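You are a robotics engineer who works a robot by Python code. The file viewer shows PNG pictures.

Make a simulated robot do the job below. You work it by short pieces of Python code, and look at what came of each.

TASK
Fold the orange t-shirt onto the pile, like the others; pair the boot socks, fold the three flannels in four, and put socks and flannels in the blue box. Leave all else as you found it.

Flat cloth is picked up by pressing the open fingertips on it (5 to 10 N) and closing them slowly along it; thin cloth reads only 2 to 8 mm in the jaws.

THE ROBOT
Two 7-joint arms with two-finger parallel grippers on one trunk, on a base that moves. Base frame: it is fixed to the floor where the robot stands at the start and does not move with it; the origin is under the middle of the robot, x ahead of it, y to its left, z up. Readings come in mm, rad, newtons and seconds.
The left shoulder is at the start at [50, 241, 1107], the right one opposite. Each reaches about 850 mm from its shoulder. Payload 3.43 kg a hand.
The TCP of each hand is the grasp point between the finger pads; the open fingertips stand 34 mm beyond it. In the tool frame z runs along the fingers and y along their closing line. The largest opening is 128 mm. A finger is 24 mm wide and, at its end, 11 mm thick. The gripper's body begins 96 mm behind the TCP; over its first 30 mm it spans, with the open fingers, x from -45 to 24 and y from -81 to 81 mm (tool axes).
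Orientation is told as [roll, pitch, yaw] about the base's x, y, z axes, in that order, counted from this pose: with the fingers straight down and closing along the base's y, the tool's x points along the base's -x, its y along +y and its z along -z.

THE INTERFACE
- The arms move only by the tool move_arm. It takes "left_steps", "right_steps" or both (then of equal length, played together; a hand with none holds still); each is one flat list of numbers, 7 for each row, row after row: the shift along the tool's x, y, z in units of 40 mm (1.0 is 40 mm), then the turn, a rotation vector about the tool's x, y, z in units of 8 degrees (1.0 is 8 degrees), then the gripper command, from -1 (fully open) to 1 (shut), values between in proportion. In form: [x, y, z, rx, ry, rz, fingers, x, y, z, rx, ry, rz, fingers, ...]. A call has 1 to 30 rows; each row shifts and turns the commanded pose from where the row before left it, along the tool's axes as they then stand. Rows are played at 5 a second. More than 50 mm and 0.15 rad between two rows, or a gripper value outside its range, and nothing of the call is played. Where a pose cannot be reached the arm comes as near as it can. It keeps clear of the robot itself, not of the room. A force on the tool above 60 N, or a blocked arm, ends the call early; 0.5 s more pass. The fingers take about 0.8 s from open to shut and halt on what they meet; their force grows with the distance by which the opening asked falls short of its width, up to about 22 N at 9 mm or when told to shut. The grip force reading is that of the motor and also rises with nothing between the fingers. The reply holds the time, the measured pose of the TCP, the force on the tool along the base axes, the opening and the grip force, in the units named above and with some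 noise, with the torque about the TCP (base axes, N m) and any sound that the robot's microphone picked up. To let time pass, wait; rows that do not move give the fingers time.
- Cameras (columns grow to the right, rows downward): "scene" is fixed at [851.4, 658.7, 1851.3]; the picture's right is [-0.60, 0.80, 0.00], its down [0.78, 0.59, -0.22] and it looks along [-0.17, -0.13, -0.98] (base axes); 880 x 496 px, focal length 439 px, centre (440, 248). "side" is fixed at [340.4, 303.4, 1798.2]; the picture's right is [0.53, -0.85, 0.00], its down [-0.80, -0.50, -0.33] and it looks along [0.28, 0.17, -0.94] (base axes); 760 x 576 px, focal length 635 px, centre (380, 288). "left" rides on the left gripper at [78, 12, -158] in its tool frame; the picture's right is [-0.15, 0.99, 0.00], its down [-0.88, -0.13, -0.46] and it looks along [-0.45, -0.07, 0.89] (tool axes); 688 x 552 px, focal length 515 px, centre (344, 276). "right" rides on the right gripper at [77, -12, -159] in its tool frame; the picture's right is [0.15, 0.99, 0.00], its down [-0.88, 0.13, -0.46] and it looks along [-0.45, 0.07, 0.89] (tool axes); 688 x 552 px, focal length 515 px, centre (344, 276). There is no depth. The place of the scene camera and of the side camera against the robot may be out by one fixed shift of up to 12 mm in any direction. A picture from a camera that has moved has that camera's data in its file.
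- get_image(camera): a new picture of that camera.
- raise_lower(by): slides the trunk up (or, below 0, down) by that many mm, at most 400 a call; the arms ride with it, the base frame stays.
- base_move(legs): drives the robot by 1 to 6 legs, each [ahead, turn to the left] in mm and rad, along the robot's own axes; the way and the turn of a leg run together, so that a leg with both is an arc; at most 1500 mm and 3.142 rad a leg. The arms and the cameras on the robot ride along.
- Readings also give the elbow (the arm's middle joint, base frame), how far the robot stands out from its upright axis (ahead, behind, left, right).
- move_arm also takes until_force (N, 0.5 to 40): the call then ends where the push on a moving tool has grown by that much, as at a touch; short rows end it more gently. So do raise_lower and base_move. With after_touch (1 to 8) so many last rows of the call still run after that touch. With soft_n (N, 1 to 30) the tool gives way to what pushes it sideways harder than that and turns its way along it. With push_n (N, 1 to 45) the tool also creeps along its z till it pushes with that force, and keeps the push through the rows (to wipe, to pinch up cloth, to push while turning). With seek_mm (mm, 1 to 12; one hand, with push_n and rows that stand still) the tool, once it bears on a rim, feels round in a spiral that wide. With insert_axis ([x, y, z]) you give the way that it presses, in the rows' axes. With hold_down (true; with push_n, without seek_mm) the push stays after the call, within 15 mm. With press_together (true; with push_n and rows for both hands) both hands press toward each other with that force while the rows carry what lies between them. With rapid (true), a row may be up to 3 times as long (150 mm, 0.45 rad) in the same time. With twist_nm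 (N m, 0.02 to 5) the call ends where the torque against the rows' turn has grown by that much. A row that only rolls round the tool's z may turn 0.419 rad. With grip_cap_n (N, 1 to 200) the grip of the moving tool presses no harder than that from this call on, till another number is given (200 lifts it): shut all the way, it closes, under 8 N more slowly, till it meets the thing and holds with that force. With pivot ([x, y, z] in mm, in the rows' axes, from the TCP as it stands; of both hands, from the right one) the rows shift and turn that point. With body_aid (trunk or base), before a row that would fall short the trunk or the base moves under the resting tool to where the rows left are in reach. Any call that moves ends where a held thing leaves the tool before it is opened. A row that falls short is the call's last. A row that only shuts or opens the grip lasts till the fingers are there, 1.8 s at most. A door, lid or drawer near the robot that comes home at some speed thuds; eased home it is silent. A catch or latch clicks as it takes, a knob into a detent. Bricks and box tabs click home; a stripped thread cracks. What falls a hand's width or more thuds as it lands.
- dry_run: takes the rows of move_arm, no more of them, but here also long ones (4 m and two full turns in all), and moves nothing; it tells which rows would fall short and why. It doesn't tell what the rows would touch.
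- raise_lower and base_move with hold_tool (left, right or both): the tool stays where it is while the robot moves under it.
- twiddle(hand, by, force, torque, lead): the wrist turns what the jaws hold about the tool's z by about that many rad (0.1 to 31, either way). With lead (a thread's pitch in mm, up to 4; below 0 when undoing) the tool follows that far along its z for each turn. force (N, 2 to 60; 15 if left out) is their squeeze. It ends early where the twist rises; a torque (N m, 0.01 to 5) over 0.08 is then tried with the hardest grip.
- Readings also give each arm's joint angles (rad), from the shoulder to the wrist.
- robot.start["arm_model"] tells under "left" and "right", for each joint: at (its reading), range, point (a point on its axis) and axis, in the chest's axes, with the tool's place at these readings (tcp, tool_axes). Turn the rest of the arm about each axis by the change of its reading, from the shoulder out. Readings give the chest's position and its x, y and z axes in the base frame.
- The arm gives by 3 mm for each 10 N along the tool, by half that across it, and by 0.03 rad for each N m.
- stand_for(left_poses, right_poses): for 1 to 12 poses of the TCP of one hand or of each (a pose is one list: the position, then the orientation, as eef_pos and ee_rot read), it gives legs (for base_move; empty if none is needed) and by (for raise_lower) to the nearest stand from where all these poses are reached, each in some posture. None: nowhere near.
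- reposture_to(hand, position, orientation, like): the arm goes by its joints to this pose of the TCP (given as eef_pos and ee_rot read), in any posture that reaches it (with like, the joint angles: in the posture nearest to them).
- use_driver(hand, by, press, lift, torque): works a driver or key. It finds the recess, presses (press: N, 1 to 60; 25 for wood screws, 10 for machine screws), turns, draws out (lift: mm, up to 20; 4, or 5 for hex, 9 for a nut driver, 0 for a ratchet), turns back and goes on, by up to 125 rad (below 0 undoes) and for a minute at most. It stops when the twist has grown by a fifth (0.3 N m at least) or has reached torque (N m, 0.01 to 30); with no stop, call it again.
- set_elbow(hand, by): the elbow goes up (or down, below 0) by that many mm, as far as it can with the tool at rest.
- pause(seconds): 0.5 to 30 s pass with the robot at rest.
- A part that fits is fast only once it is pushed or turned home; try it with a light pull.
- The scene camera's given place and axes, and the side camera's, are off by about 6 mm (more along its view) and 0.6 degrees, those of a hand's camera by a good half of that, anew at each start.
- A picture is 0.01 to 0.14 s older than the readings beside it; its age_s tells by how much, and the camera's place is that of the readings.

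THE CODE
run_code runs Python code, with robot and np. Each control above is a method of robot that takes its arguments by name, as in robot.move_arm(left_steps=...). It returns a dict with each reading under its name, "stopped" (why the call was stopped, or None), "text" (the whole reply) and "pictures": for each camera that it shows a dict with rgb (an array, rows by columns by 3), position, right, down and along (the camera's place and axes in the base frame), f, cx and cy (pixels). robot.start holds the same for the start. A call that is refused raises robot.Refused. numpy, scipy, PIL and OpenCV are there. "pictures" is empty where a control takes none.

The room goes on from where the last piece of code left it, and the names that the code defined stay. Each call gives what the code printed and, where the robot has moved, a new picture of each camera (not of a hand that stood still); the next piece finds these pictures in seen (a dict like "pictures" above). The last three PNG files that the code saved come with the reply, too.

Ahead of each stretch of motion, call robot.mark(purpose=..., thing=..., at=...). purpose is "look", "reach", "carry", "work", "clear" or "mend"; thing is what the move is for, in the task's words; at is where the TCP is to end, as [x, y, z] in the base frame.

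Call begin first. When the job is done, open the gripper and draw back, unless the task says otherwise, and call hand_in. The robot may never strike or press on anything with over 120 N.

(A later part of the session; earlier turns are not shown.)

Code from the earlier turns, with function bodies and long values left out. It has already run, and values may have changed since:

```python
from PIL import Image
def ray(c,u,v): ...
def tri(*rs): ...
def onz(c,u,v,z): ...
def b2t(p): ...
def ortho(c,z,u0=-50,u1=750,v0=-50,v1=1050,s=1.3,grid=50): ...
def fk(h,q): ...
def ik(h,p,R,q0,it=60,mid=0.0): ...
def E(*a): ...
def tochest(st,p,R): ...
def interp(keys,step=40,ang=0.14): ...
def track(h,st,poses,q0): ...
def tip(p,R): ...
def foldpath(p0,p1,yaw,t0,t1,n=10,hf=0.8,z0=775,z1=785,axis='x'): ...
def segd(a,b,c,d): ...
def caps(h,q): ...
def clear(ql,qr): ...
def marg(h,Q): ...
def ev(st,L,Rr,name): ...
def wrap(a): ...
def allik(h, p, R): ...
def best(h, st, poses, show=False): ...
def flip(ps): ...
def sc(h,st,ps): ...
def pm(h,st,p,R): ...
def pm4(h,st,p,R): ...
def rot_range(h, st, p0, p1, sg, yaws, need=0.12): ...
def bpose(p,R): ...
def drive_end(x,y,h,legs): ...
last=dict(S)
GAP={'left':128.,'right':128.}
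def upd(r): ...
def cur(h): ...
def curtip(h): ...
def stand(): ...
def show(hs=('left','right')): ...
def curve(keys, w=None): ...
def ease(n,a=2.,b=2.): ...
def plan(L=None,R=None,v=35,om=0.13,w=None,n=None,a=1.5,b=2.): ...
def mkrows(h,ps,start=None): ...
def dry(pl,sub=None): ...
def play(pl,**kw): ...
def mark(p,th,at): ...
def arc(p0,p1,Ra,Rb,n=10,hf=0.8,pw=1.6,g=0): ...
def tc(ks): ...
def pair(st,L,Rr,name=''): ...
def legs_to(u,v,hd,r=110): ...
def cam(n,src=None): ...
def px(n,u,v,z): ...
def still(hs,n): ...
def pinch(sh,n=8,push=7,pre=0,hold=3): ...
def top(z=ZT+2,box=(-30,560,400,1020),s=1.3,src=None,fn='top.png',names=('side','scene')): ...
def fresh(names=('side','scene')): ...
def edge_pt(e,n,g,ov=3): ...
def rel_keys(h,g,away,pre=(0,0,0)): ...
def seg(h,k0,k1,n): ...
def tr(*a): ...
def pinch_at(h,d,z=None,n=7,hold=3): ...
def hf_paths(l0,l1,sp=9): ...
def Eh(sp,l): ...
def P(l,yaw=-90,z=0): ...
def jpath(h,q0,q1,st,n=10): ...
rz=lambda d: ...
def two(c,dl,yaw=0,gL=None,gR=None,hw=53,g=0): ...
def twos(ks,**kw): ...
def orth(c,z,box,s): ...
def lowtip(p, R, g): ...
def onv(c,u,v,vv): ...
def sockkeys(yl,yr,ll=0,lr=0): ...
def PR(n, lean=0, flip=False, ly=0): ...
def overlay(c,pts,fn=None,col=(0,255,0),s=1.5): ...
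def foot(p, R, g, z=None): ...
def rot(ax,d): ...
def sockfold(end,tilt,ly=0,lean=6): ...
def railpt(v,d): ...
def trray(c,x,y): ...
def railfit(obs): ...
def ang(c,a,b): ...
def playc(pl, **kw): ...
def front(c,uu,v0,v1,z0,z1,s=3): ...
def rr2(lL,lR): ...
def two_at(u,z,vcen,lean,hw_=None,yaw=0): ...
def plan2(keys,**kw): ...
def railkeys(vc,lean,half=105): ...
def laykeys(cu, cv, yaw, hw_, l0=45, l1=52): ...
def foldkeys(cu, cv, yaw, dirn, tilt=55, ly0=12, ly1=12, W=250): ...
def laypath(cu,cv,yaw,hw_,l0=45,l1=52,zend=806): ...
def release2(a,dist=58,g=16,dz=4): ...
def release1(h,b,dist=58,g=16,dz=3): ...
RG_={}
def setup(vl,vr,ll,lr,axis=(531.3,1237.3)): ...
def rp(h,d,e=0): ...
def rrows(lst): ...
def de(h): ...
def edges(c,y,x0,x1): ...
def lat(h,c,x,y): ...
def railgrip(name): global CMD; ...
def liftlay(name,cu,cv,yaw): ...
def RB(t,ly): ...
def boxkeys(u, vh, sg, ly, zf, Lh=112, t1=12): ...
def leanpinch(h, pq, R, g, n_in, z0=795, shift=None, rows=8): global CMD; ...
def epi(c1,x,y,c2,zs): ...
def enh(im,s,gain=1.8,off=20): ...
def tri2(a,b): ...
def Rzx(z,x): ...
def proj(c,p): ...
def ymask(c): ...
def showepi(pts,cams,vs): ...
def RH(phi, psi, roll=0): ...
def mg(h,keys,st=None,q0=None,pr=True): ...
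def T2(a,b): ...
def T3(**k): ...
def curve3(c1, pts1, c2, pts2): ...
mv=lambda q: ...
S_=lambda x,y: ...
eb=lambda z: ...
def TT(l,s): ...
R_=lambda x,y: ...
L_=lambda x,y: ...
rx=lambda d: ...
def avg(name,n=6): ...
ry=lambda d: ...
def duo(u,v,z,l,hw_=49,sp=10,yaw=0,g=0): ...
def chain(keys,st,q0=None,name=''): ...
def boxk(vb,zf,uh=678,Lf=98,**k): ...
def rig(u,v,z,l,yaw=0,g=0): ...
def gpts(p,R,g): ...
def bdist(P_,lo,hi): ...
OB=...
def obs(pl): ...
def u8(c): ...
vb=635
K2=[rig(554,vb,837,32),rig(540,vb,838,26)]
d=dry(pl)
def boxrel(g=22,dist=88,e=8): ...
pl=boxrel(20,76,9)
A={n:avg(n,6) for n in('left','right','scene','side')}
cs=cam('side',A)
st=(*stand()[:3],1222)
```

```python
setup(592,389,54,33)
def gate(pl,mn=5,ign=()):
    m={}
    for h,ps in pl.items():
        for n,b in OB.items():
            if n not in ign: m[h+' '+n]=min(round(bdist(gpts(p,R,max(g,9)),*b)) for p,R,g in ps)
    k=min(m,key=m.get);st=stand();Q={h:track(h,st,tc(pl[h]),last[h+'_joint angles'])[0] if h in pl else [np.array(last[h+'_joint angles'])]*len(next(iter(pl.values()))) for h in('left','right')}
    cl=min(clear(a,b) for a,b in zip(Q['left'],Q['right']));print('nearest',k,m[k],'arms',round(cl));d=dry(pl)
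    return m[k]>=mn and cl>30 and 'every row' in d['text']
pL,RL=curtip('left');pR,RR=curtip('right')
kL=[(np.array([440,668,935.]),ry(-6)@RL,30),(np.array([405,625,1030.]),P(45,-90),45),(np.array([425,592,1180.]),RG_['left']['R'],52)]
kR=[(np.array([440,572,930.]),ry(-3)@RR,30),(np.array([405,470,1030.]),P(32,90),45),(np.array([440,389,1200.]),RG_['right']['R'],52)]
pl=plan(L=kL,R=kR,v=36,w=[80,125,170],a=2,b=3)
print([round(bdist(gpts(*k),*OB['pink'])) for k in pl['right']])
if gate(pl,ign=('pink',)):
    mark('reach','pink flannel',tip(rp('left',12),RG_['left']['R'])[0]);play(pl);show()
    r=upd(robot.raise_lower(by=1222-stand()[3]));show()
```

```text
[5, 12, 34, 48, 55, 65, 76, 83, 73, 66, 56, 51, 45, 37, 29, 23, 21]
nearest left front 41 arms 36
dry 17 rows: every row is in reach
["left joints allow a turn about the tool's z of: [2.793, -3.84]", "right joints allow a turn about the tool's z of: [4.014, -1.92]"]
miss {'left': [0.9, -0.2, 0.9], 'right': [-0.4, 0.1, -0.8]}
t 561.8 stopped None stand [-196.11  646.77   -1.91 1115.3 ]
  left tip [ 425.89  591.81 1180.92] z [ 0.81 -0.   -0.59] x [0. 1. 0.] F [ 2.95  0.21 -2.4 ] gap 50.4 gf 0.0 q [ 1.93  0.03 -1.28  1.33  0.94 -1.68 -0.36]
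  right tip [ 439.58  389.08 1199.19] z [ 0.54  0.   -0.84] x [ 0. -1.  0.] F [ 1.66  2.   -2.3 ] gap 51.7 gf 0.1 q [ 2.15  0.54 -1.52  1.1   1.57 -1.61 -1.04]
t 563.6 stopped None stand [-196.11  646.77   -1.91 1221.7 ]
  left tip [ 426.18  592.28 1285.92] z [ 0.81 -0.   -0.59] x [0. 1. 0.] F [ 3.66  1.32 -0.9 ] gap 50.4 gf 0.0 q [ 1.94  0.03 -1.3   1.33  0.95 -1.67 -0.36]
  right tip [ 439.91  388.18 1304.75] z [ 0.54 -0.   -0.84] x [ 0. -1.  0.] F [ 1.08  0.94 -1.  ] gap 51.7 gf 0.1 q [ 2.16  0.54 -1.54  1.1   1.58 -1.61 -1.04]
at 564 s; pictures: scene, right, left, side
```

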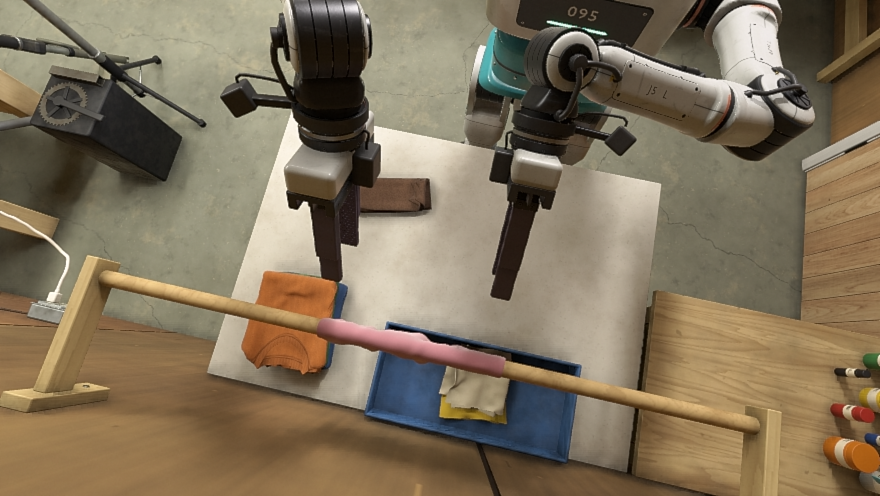

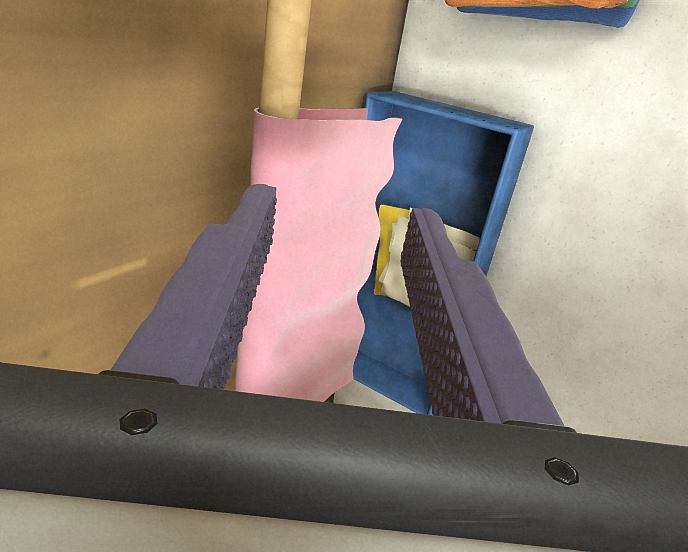

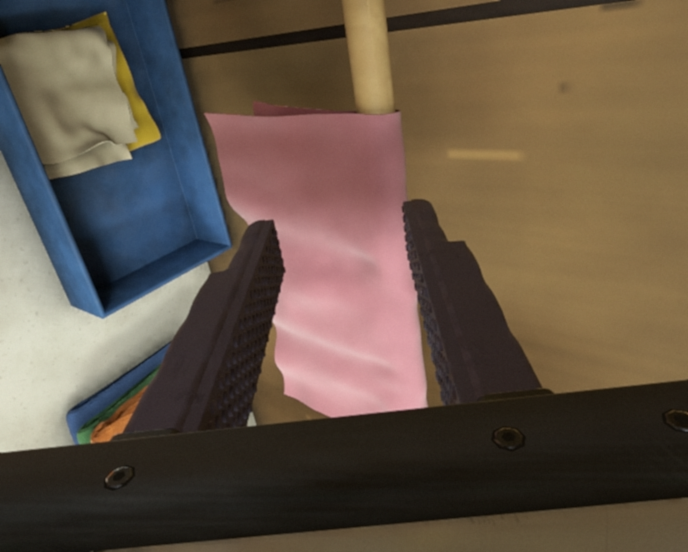

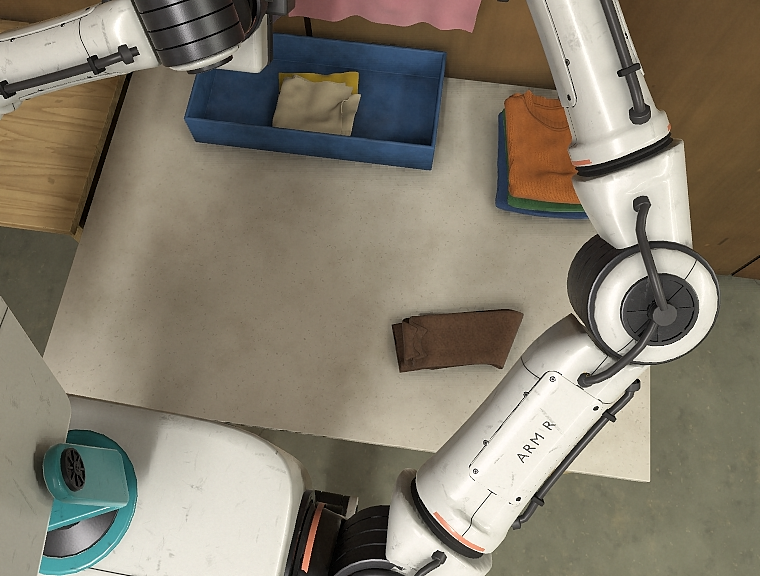

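```python
B0={h:seen[h] for h in('left','right')}
pl=plan(L=[(rp('left',-50),RG_['left']['R'],52)],R=[(np.array([478,389,1300.]),RG_['right']['R'],52),(rp('right',-50),RG_['right']['R'],52)],v=18,a=1.5,b=2.5)
if gate(pl,ign=('pink',)): play(pl);show()
B1={h:avg(h,4) for h in('left','right')}
Image.fromarray(np.hstack([B1['left']['rgb'],B1['right']['rgb']])).save('b.png')
```

```text
nearest left rail 47 arms 123
dry 6 rows: every row is in reach
["left joints allow a turn about the tool's z of: [2.618, -3.84]", "right joints allow a turn about the tool's z of: [4.189, -1.745]"]
miss {'left': [-0.1, 0.0, 0.9], 'right': [-0.3, 0.9, 1.3]}
t 565.4 stopped None stand [-196.11  646.77   -1.91 1221.7 ]
  left tip [ 490.71  592.   1267.61] z [ 0.81  0.01 -0.58] x [-0.01  1.    0.  ] F [ 2.83 -0.28 -1.3 ] gap 50.4 gf 0.2 q [ 1.89 -0.03 -1.33  1.09  0.89 -1.51 -0.48]
  right tip [ 503.77  389.91 1280.54] z [ 0.55  0.   -0.84] x [ 0. -1. -0.] F [ 1.21  0.99 -1.8 ] gap 51.7 gf 0.1 q [ 2.07  0.37 -1.53  0.76  1.53 -1.51 -1.21]
at 565 s; pictures: scene, right, left, side, b.png
```

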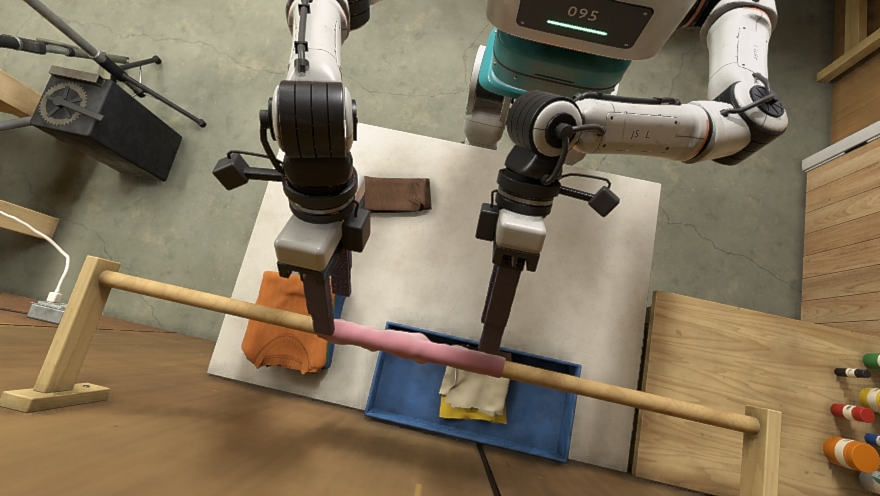

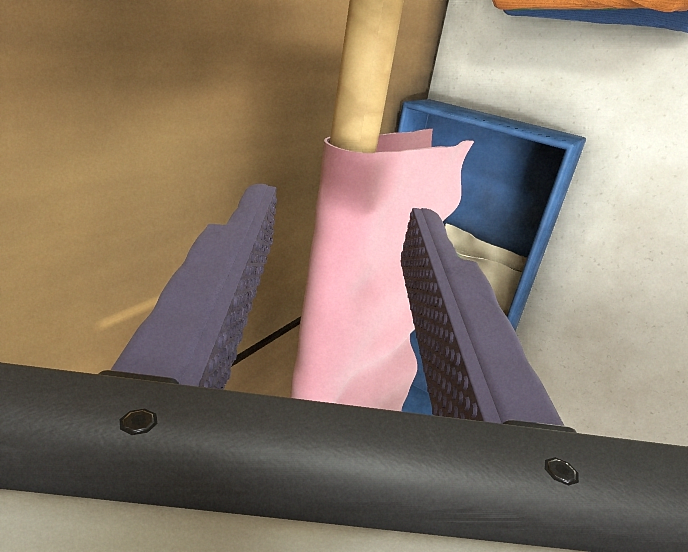

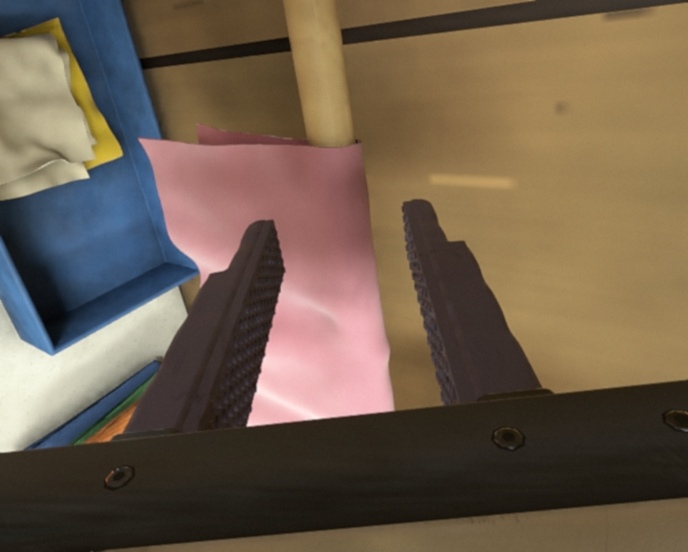

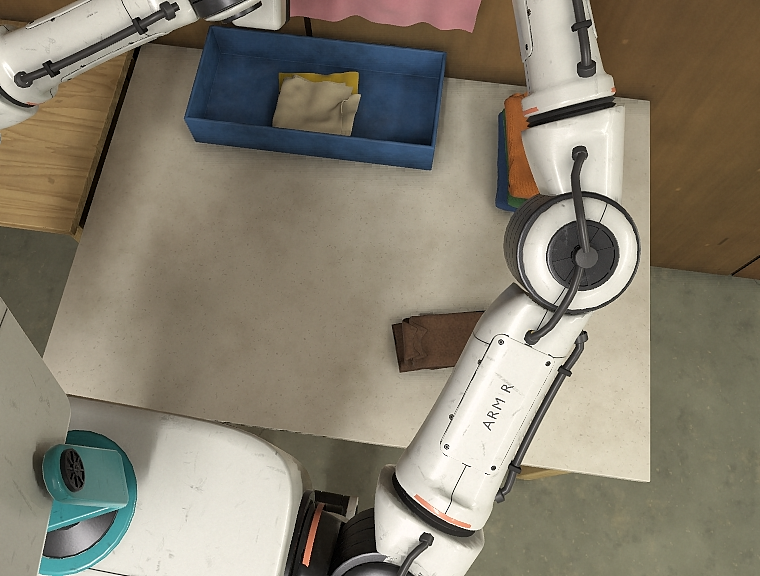

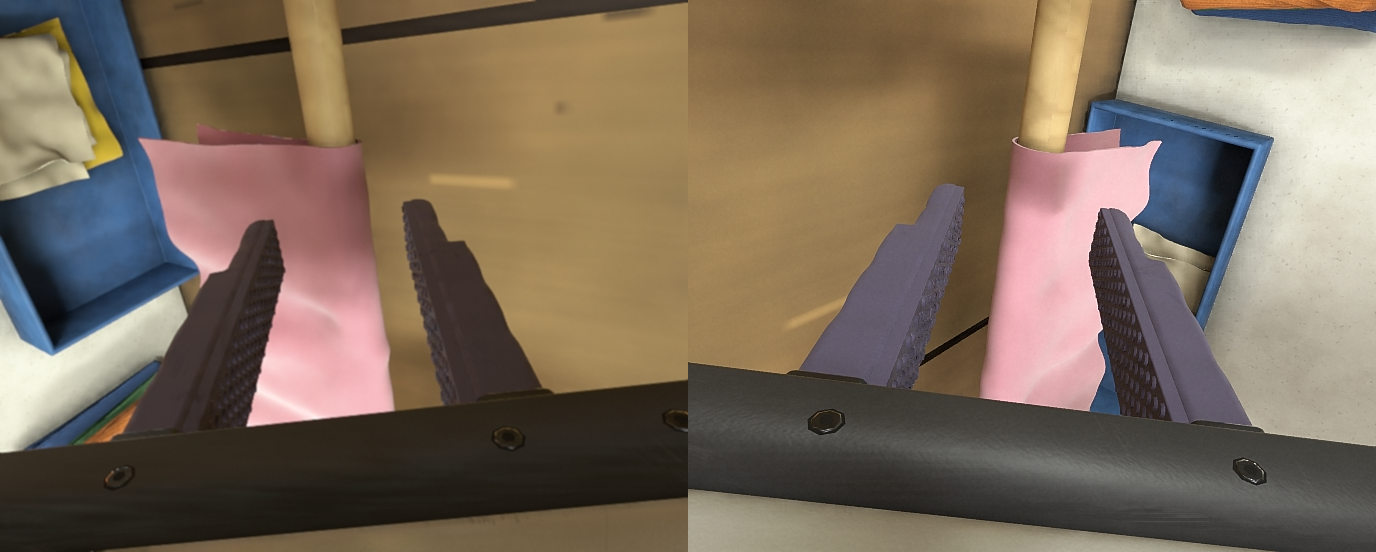

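```python
for h,ys,xr in(('left',(70,100,125),(275,375)),('right',(70,100,125),(315,410))):
    for y in ys:
        a,b=edges(B1[h],y,*xr);print(h,y,a,b,lat(h,B1[h],a,y),lat(h,B1[h],b,y),'mid',lat(h,B1[h],(a+b)/2,y))
print('ends',lat('left',B1['left'],360,143),lat('right',B1['right'],325,139))
def ST(h,a,b):
    p,e=tri(ray(B0[h],*a),ray(B1[h],*b));return b2t(p).round(1),e
print('L front',ST('left',(204.5,113.5),(139,139)),'back',ST('left',(254,101),(197,124)))
print('R front',ST('right',(402,118),(474,141)),'back',ST('right',(368,108),(433,128)))
```

```text
left 70 295.5 343.5 (-12.3, 58.7) (8.6, 55.6) mid (-1.8, 57.2)
left 100 300.5 348.5 (-12.4, 46.0) (9.0, 42.8) mid (-1.7, 44.4)
left 125 305.5 351.5 (-12.1, 34.8) (8.8, 31.7) mid (-1.7, 33.3)
right 70 342.5 390.5 (9.3, -53.3) (-11.7, -56.4) mid (-1.2, -54.8)
right 100 338.5 385.5 (9.2, -40.5) (-11.8, -43.6) mid (-1.3, -42.1)
right 125 334.5 399.5 (9.4, -29.2) (-20.3, -33.7) mid (-5.4, -31.5)
ends (11.6, 23.0) (12.9, -22.2)
L front (array([ 515. ,  622. , 1104.6]), [0.0, 0.0]) back (array([ 537.5,  625. , 1132.2]), [0.2, 0.2])
R front (array([ 511.9,  373.1, 1119. ]), [0.3, 0.3]) back (array([ 541.4,  372.1, 1118.7]), [0.1, 0.1])
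at 565 s; pictures: none, as the robot has not moved
```

```python
RG_['left']['c']=RG_['left']['c']+RG_['left']['y']*0.3;RG_['right']['c']=RG_['right']['c']+RG_['right']['y']*-1.9
def rr2(l,r): return {h:[(rp(h,d,e),RG_[h]['R'],g) for d,e,g in x] for h,x in(('left',l),('right',r))}
CMD={h:curtip(h) for h in RG_}
mark('reach','pink flannel',tip(rp('left',12),RG_['left']['R'])[0])
playc(rr2([(-40,0,52),(-22,0,52),(-5,0,50),(7,0,46),(12,0,38),(12,0,28),(12,0,0),(12,0,0),(12,0,0)],
          [(-40,0,52),(-22,1,52),(-6,3,50),(2,4,46),(3,4,40),(3,4,32),(3,4,0),(3,4,0),(3,4,0)]),grip_cap_n=12)
print(de('left'));print(de('right'))
```

```text
left d 11.5 e -0.6 dv -0.1 gap 23.9 gf 11.0 Fd 3.5 Fe 0.9
right d 3.5 e 0.4 dv -0.1 gap 24.2 gf 10.7 Fd -3.4 Fe -5.4
at 569 s; pictures: scene, right, left, side
```

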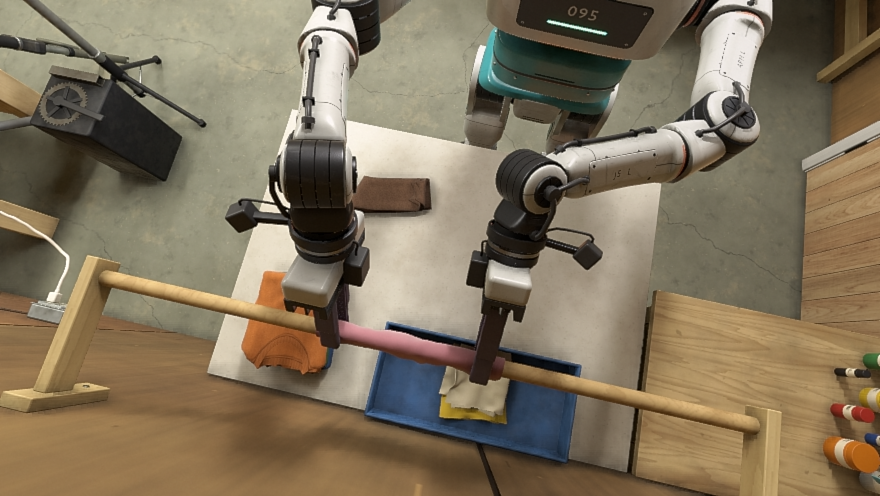

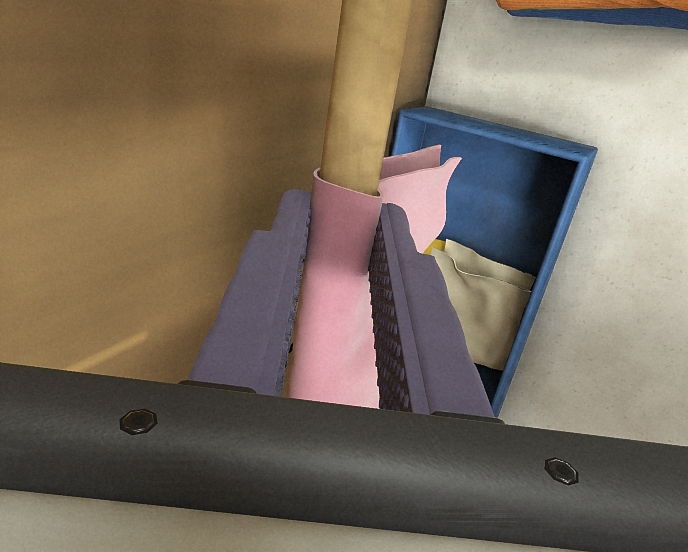

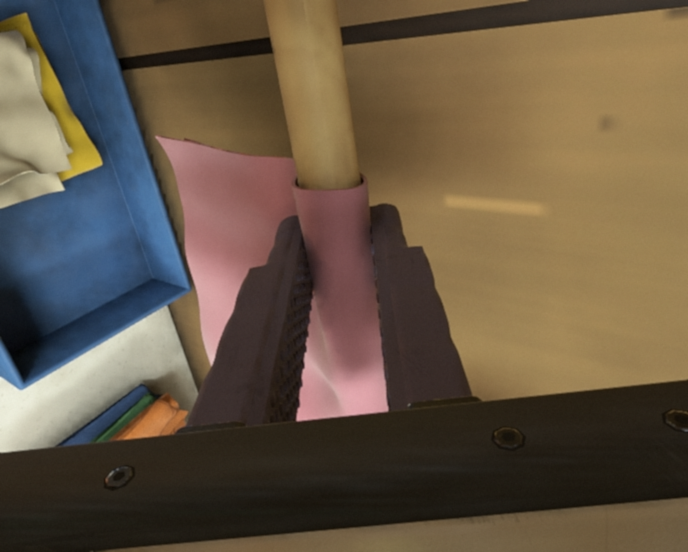

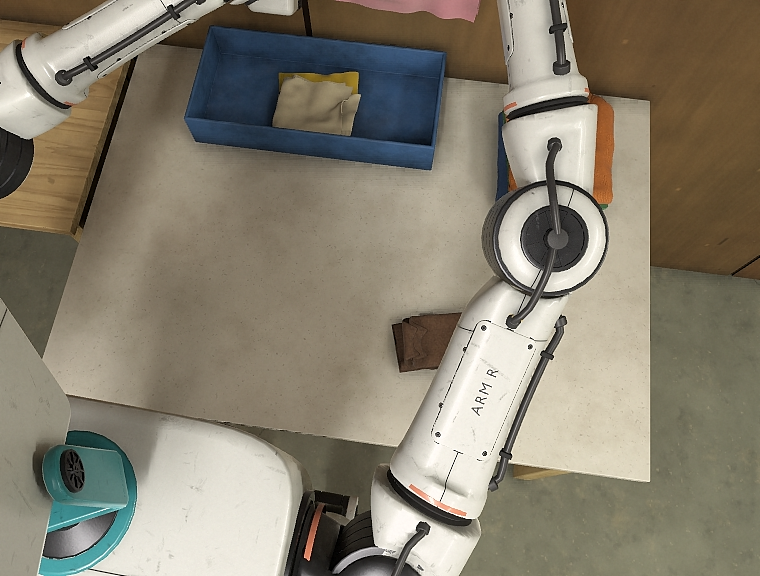

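```python
show();print(de('left'));print(de('right'));print(CMD['right'][0]-RG_['right']['c'],GAP)
S=fresh(('left','right'));Image.fromarray(np.hstack([S['left']['rgb'],S['right']['rgb']])).save('b.png')
```

```text
t 568.7 stopped None stand [-196.11  646.77   -1.91 1221.7 ]
  left tip [ 540.47  591.94 1230.32] z [ 0.81 -0.   -0.59] x [ 0.  1. -0.] F [ 3.37 -0.3  -1.3 ] gap 23.9 gf 11.0 q [ 1.81 -0.09 -1.35  0.88  0.84 -1.35 -0.56]
  right tip [ 531.93  388.89 1233.53] z [ 0.53 -0.   -0.85] x [-0. -1. -0.] F [-6.38  3.62 -0.1 ] gap 24.2 gf 10.7 q [ 1.98  0.32 -1.53  0.66  1.5  -1.44 -1.26]
left d 11.5 e -0.6 dv -0.1 gap 23.9 gf 11.0 Fd 3.5 Fe 0.9
right d 3.5 e 0.4 dv -0.1 gap 24.2 gf 10.7 Fd -3.4 Fe -5.4
[ 4.99  0.   -0.34] {'left': 0, 'right': 0}
at 569 s; pictures: b.png
```

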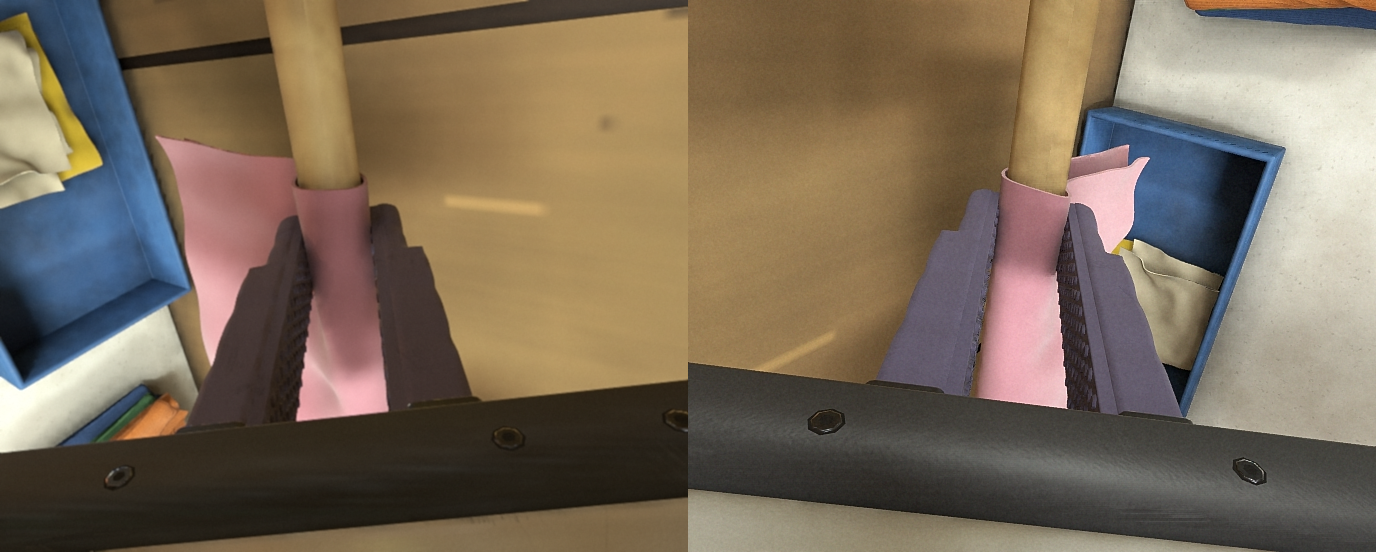

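```python
mark('work','pink flannel',tip(rp('right',12),RG_['right']['R'])[0])
rows=[(3,5,32),(3,6,32),(3,6,32),(6,6,32),(10,6,32),(13,6,32),(13,3,0),(13,0.4,0),(13,0.4,0),(13,0.4,0)]
playc({'right':[(rp('right',d,e),RG_['right']['R'],g) for d,e,g in rows]})
print(de('left'));print(de('right'))
```

```text
left d 11.5 e -0.6 dv -0.1 gap 23.9 gf 10.5 Fd 2.6 Fe 0.3
right d 12.7 e 0.4 dv 0.0 gap 24.1 gf 10.7 Fd 1.9 Fe 0.7
at 572 s; pictures: scene, right, side
```

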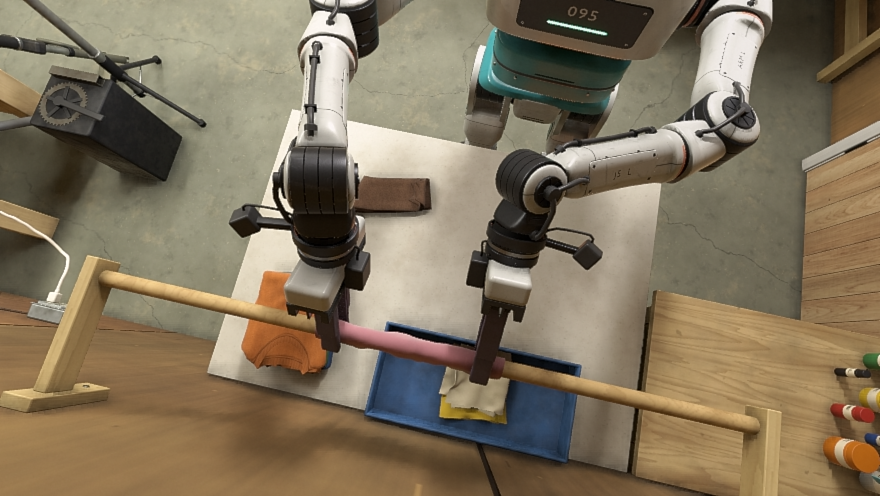

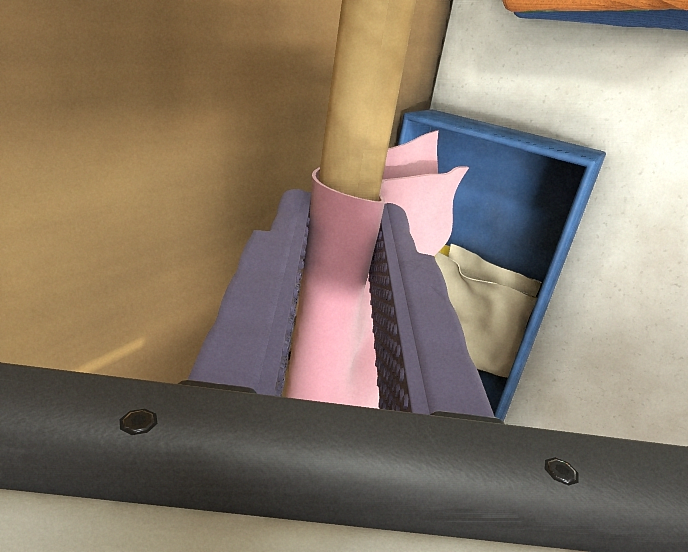

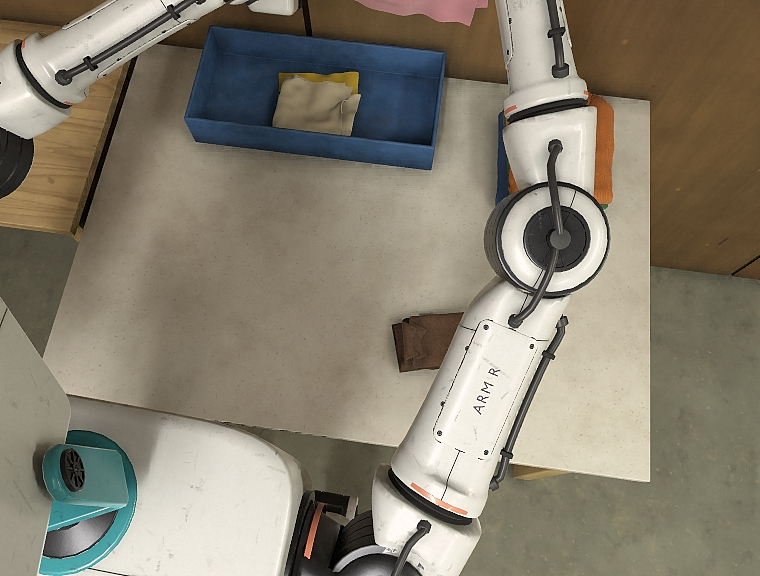

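```python
for h,G in RG_.items(): G['c']=G['c']+G['y']*((curtip(h)[0]-G['c'])@G['y'])
r=playc(rrows([(d_,0,0) for d_ in(9,5,1,-2,-5,-7.5,-9.5,-11,-12,-12.5,-12.5,-12.5)]))
print(de('left'));print(de('right'))
```

```text
left d -16.9 e 0.8 dv -0.4 gap 2.7 gf 10.0 Fd -2.5 Fe 1.5
right d -16.7 e 0.6 dv -0.0 gap 2.8 gf 10.8 Fd -0.9 Fe -1.5
at 576 s; pictures: scene, right, left, side
```

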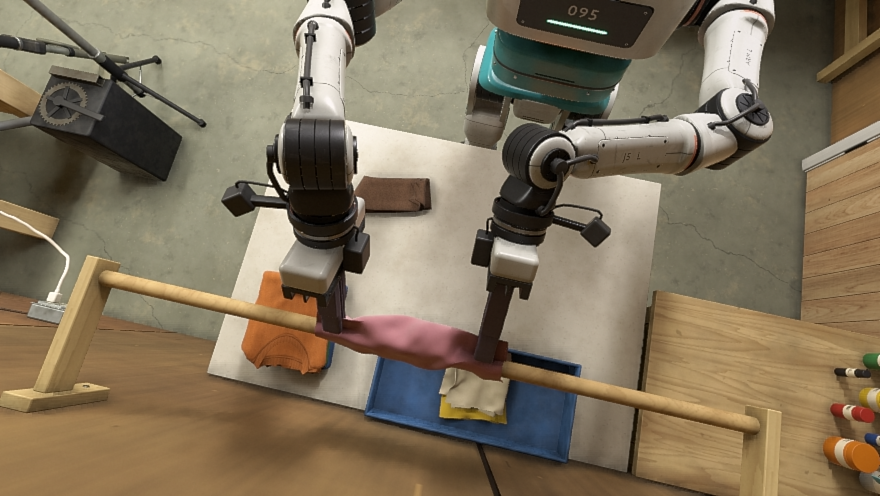

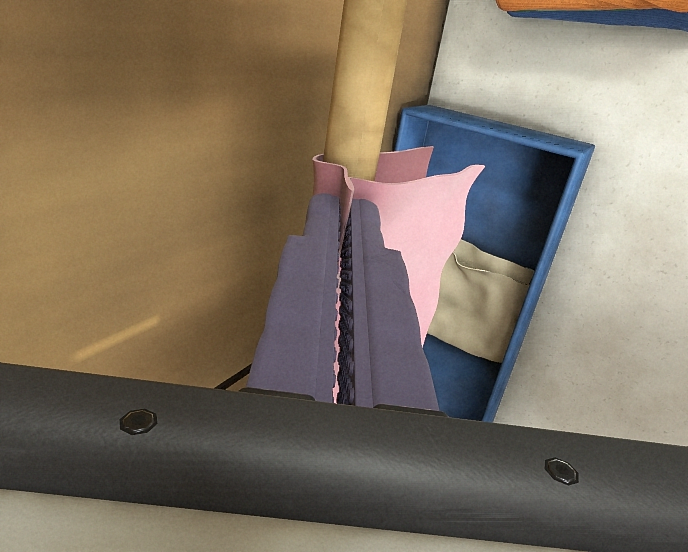

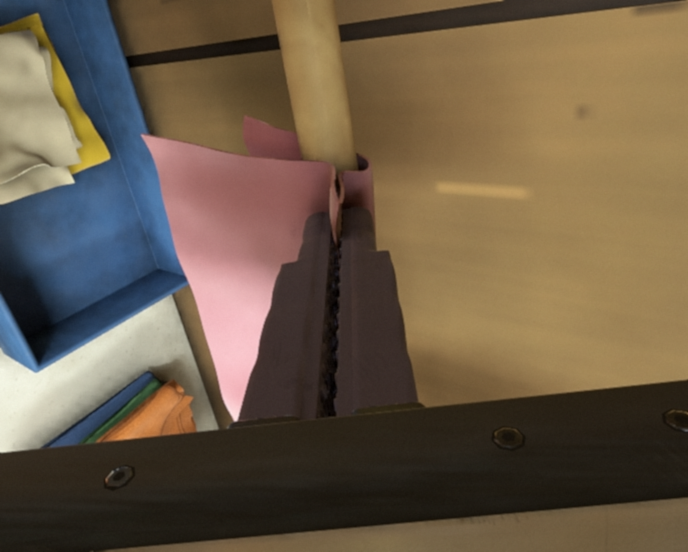

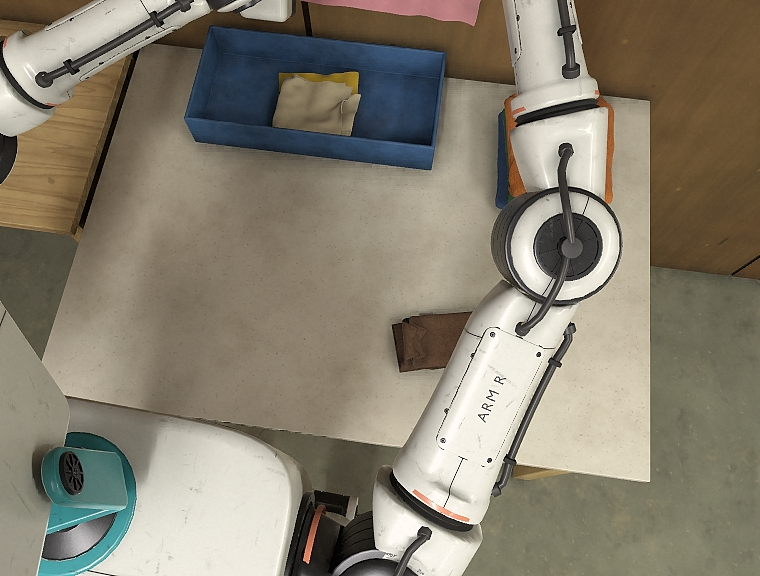

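```python
cu,cv,yaw=315,668,0
vm=(RG_['left']['c'][1]+RG_['right']['c'][1])/2;hw_=(RG_['left']['c'][1]-RG_['right']['c'][1])/2
mark('carry','pink flannel',tip(*laypath(cu,cv,yaw,hw_)[-1][0][:2])[0])
playc(rrows([(-18,0,0),(-21,0,0)]),grip_cap_n=200);print(de('left'));print(de('right'))
ks=laypath(cu,cv,yaw,hw_)
k0=[(np.array([488,vm+sg*hw_,1285.]),P((RG_[h]['l']+47)/2,y),0) for h,sg,y in(('left',1,-90),('right',-1,90))]
ks1=[k0,two_at(425,1285,vm+(cv-vm)*.15,47,hw_),two_at(395,1180,vm+(cv-vm)*.55,46,hw_,yaw*.5),two_at(409,945,cv,45,hw_,yaw)]
pl=plan2(ks1,v=36,w=[70,85,115,215],a=2,b=3)
ok=gate(pl,ign=('pink','rail'))
if ok and 1.5<min(last['left_finger_gap'],last['right_finger_gap']): play(pl);show()
```

```text
left d -21.1 e -0.1 dv 0.3 gap 2.5 gf 22.1 Fd 2.6 Fe 0.1
right d -22.0 e 0.4 dv -0.5 gap 2.7 gf 21.6 Fd 1.1 Fe 1.4
nearest left front 120 arms 103
dry 22 rows: every row is in reach
["left joints allow a turn about the tool's z of: [3.491, -4.363]", "right joints allow a turn about the tool's z of: [4.189, -3.665]"]
miss {'left': [-0.0, -0.1, -0.7], 'right': [0.4, 0.3, -1.1]}
t 582.4 stopped None stand [-196.11  646.77   -1.91 1222.4 ]
  left tip [408.98 769.44 944.29] z [ 0.71  0.   -0.7 ] x [-0.  1.  0.] F [ 3.2  -0.45 -1.  ] gap 2.5 gf 22.0 q [ 1.28  0.66 -1.52  1.93  0.54 -1.36 -0.16]
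  right tip [409.4  566.8  943.95] z [ 0.71 -0.   -0.71] x [-0. -1.  0.] F [ 1.59  1.59 -0.4 ] gap 2.7 gf 22.0 q [ 1.57  0.41 -1.84  1.79  0.68 -1.24  0.04]
at 582 s; pictures: scene, right, left, side
```

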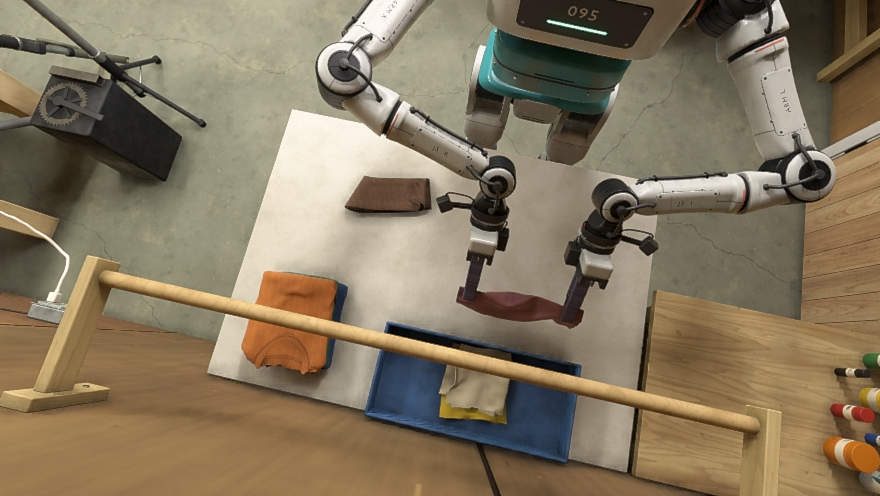

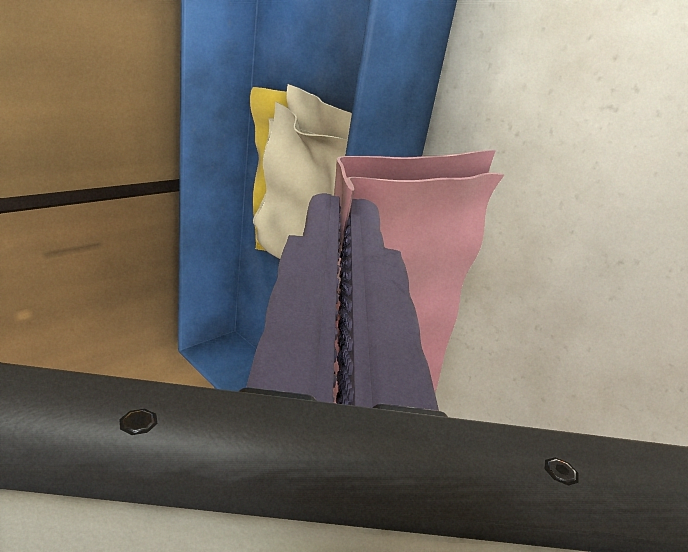

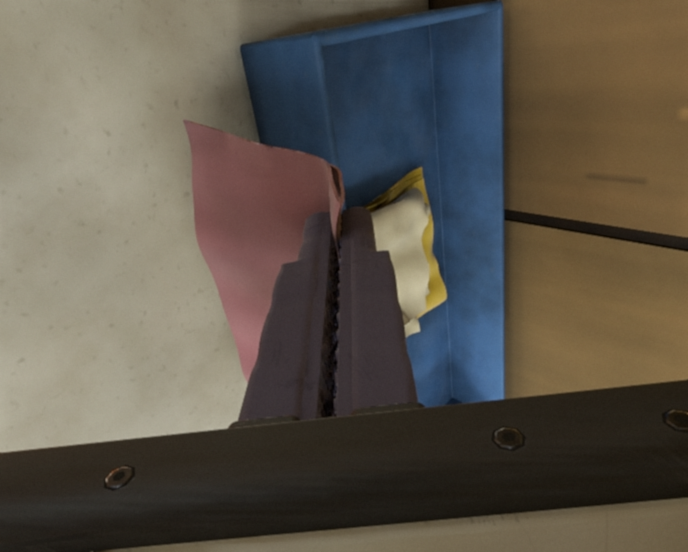

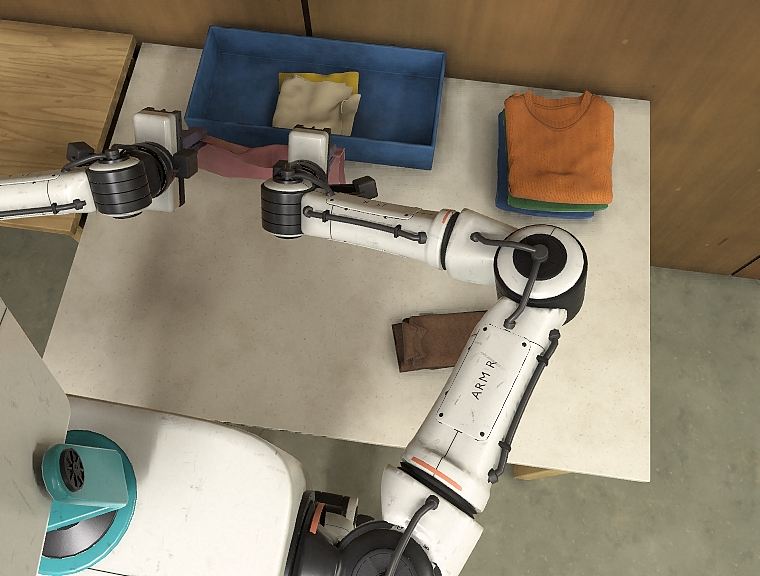

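```python
ks=laypath(cu,cv,yaw,hw_+4)[1:]
pl=plan2(ks,v=26,w=[42,52,65,58],a=1.5,b=2)
a_=np.array([1.,0,0])
for i,h in enumerate(('left','right')):
    p,R,_=ks[-1][i];pl[h]+=[(p,R,16),(p,R,16),(p-a_*3,R,16)]+[(p-a_*(3+52*s)+[0,0,4*s],R,16) for s in(.15,.4,.65,.88,1)]
if gate(pl,ign=('pink',)): play(pl);show()
```

```text
nearest left front 87 arms 104
dry 19 rows: every row is in reach
["left joints allow a turn about the tool's z of: [3.84, -3.665]", "right joints allow a turn about the tool's z of: [3.491, -4.014]"]
miss {'left': [-0.0, -0.5, 1.5], 'right': [0.4, 0.2, 0.1]}
t 587.4 stopped None stand [-196.11  646.77   -1.91 1222.1 ]
  left tip [221.97 773.04 811.47] z [ 0.79 -0.   -0.62] x [0. 1. 0.] F [ 3.2   0.54 -0.9 ] gap 16.5 gf 0.1 q [ 0.82  0.69 -1.86  2.23 -0.26 -1.61  0.25]
  right tip [222.41 562.7  810.11] z [ 0.79  0.01 -0.61] x [ 0. -1. -0.] F [ 1.38  2.34 -1.9 ] gap 15.5 gf 0.1 q [ 1.13  0.37 -2.15  2.12 -0.03 -1.67  0.51]
at 587 s; pictures: scene, right, left, side
```

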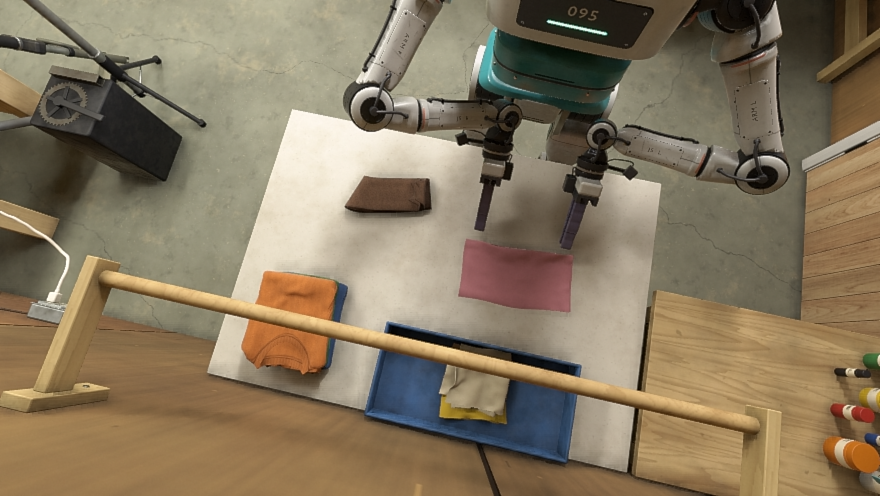

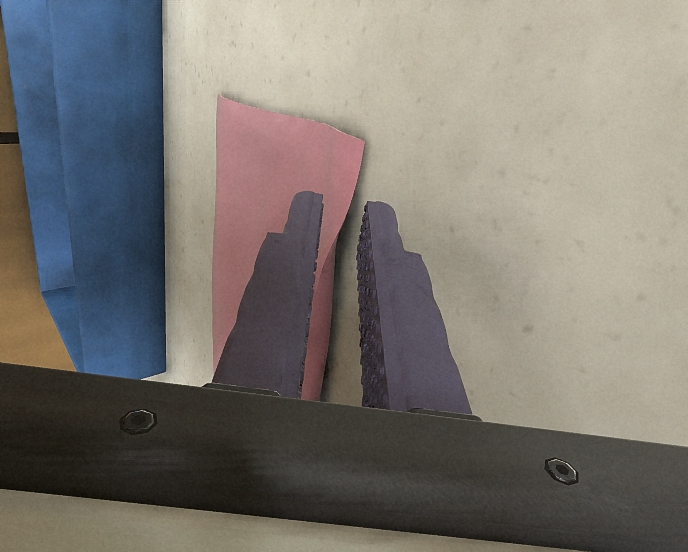

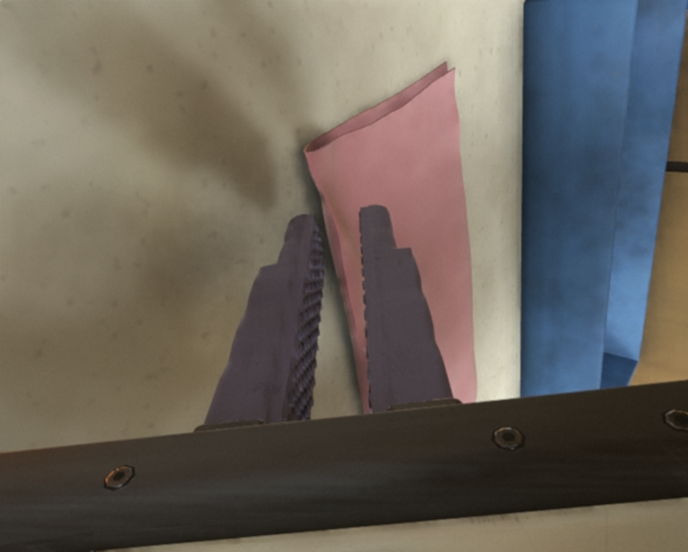

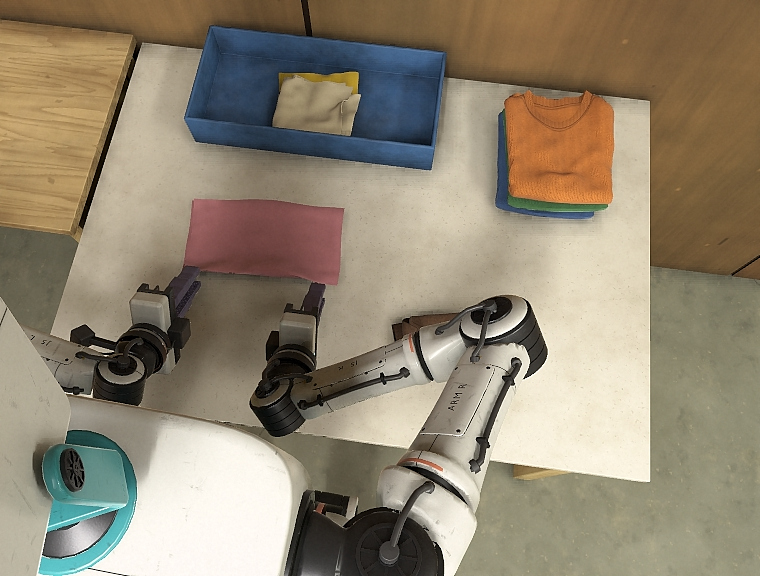

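```python
A={n:avg(n,4) for n in('left','right','side','scene')}
top(z=782,box=(200,440,490,850),s=2.4,src=A)
Image.fromarray(np.hstack([ortho(A['left'],782,220,420,720,840,s=4.5),ortho(A['right'],782,220,420,500,620,s=4.5)])).save('h.png')
Image.fromarray(enh(A['right']['rgb'][80:180,200:380],7,1.6,30)).save('r.png')
```

```text
at 587 s; pictures: top.png, h.png, r.png
```

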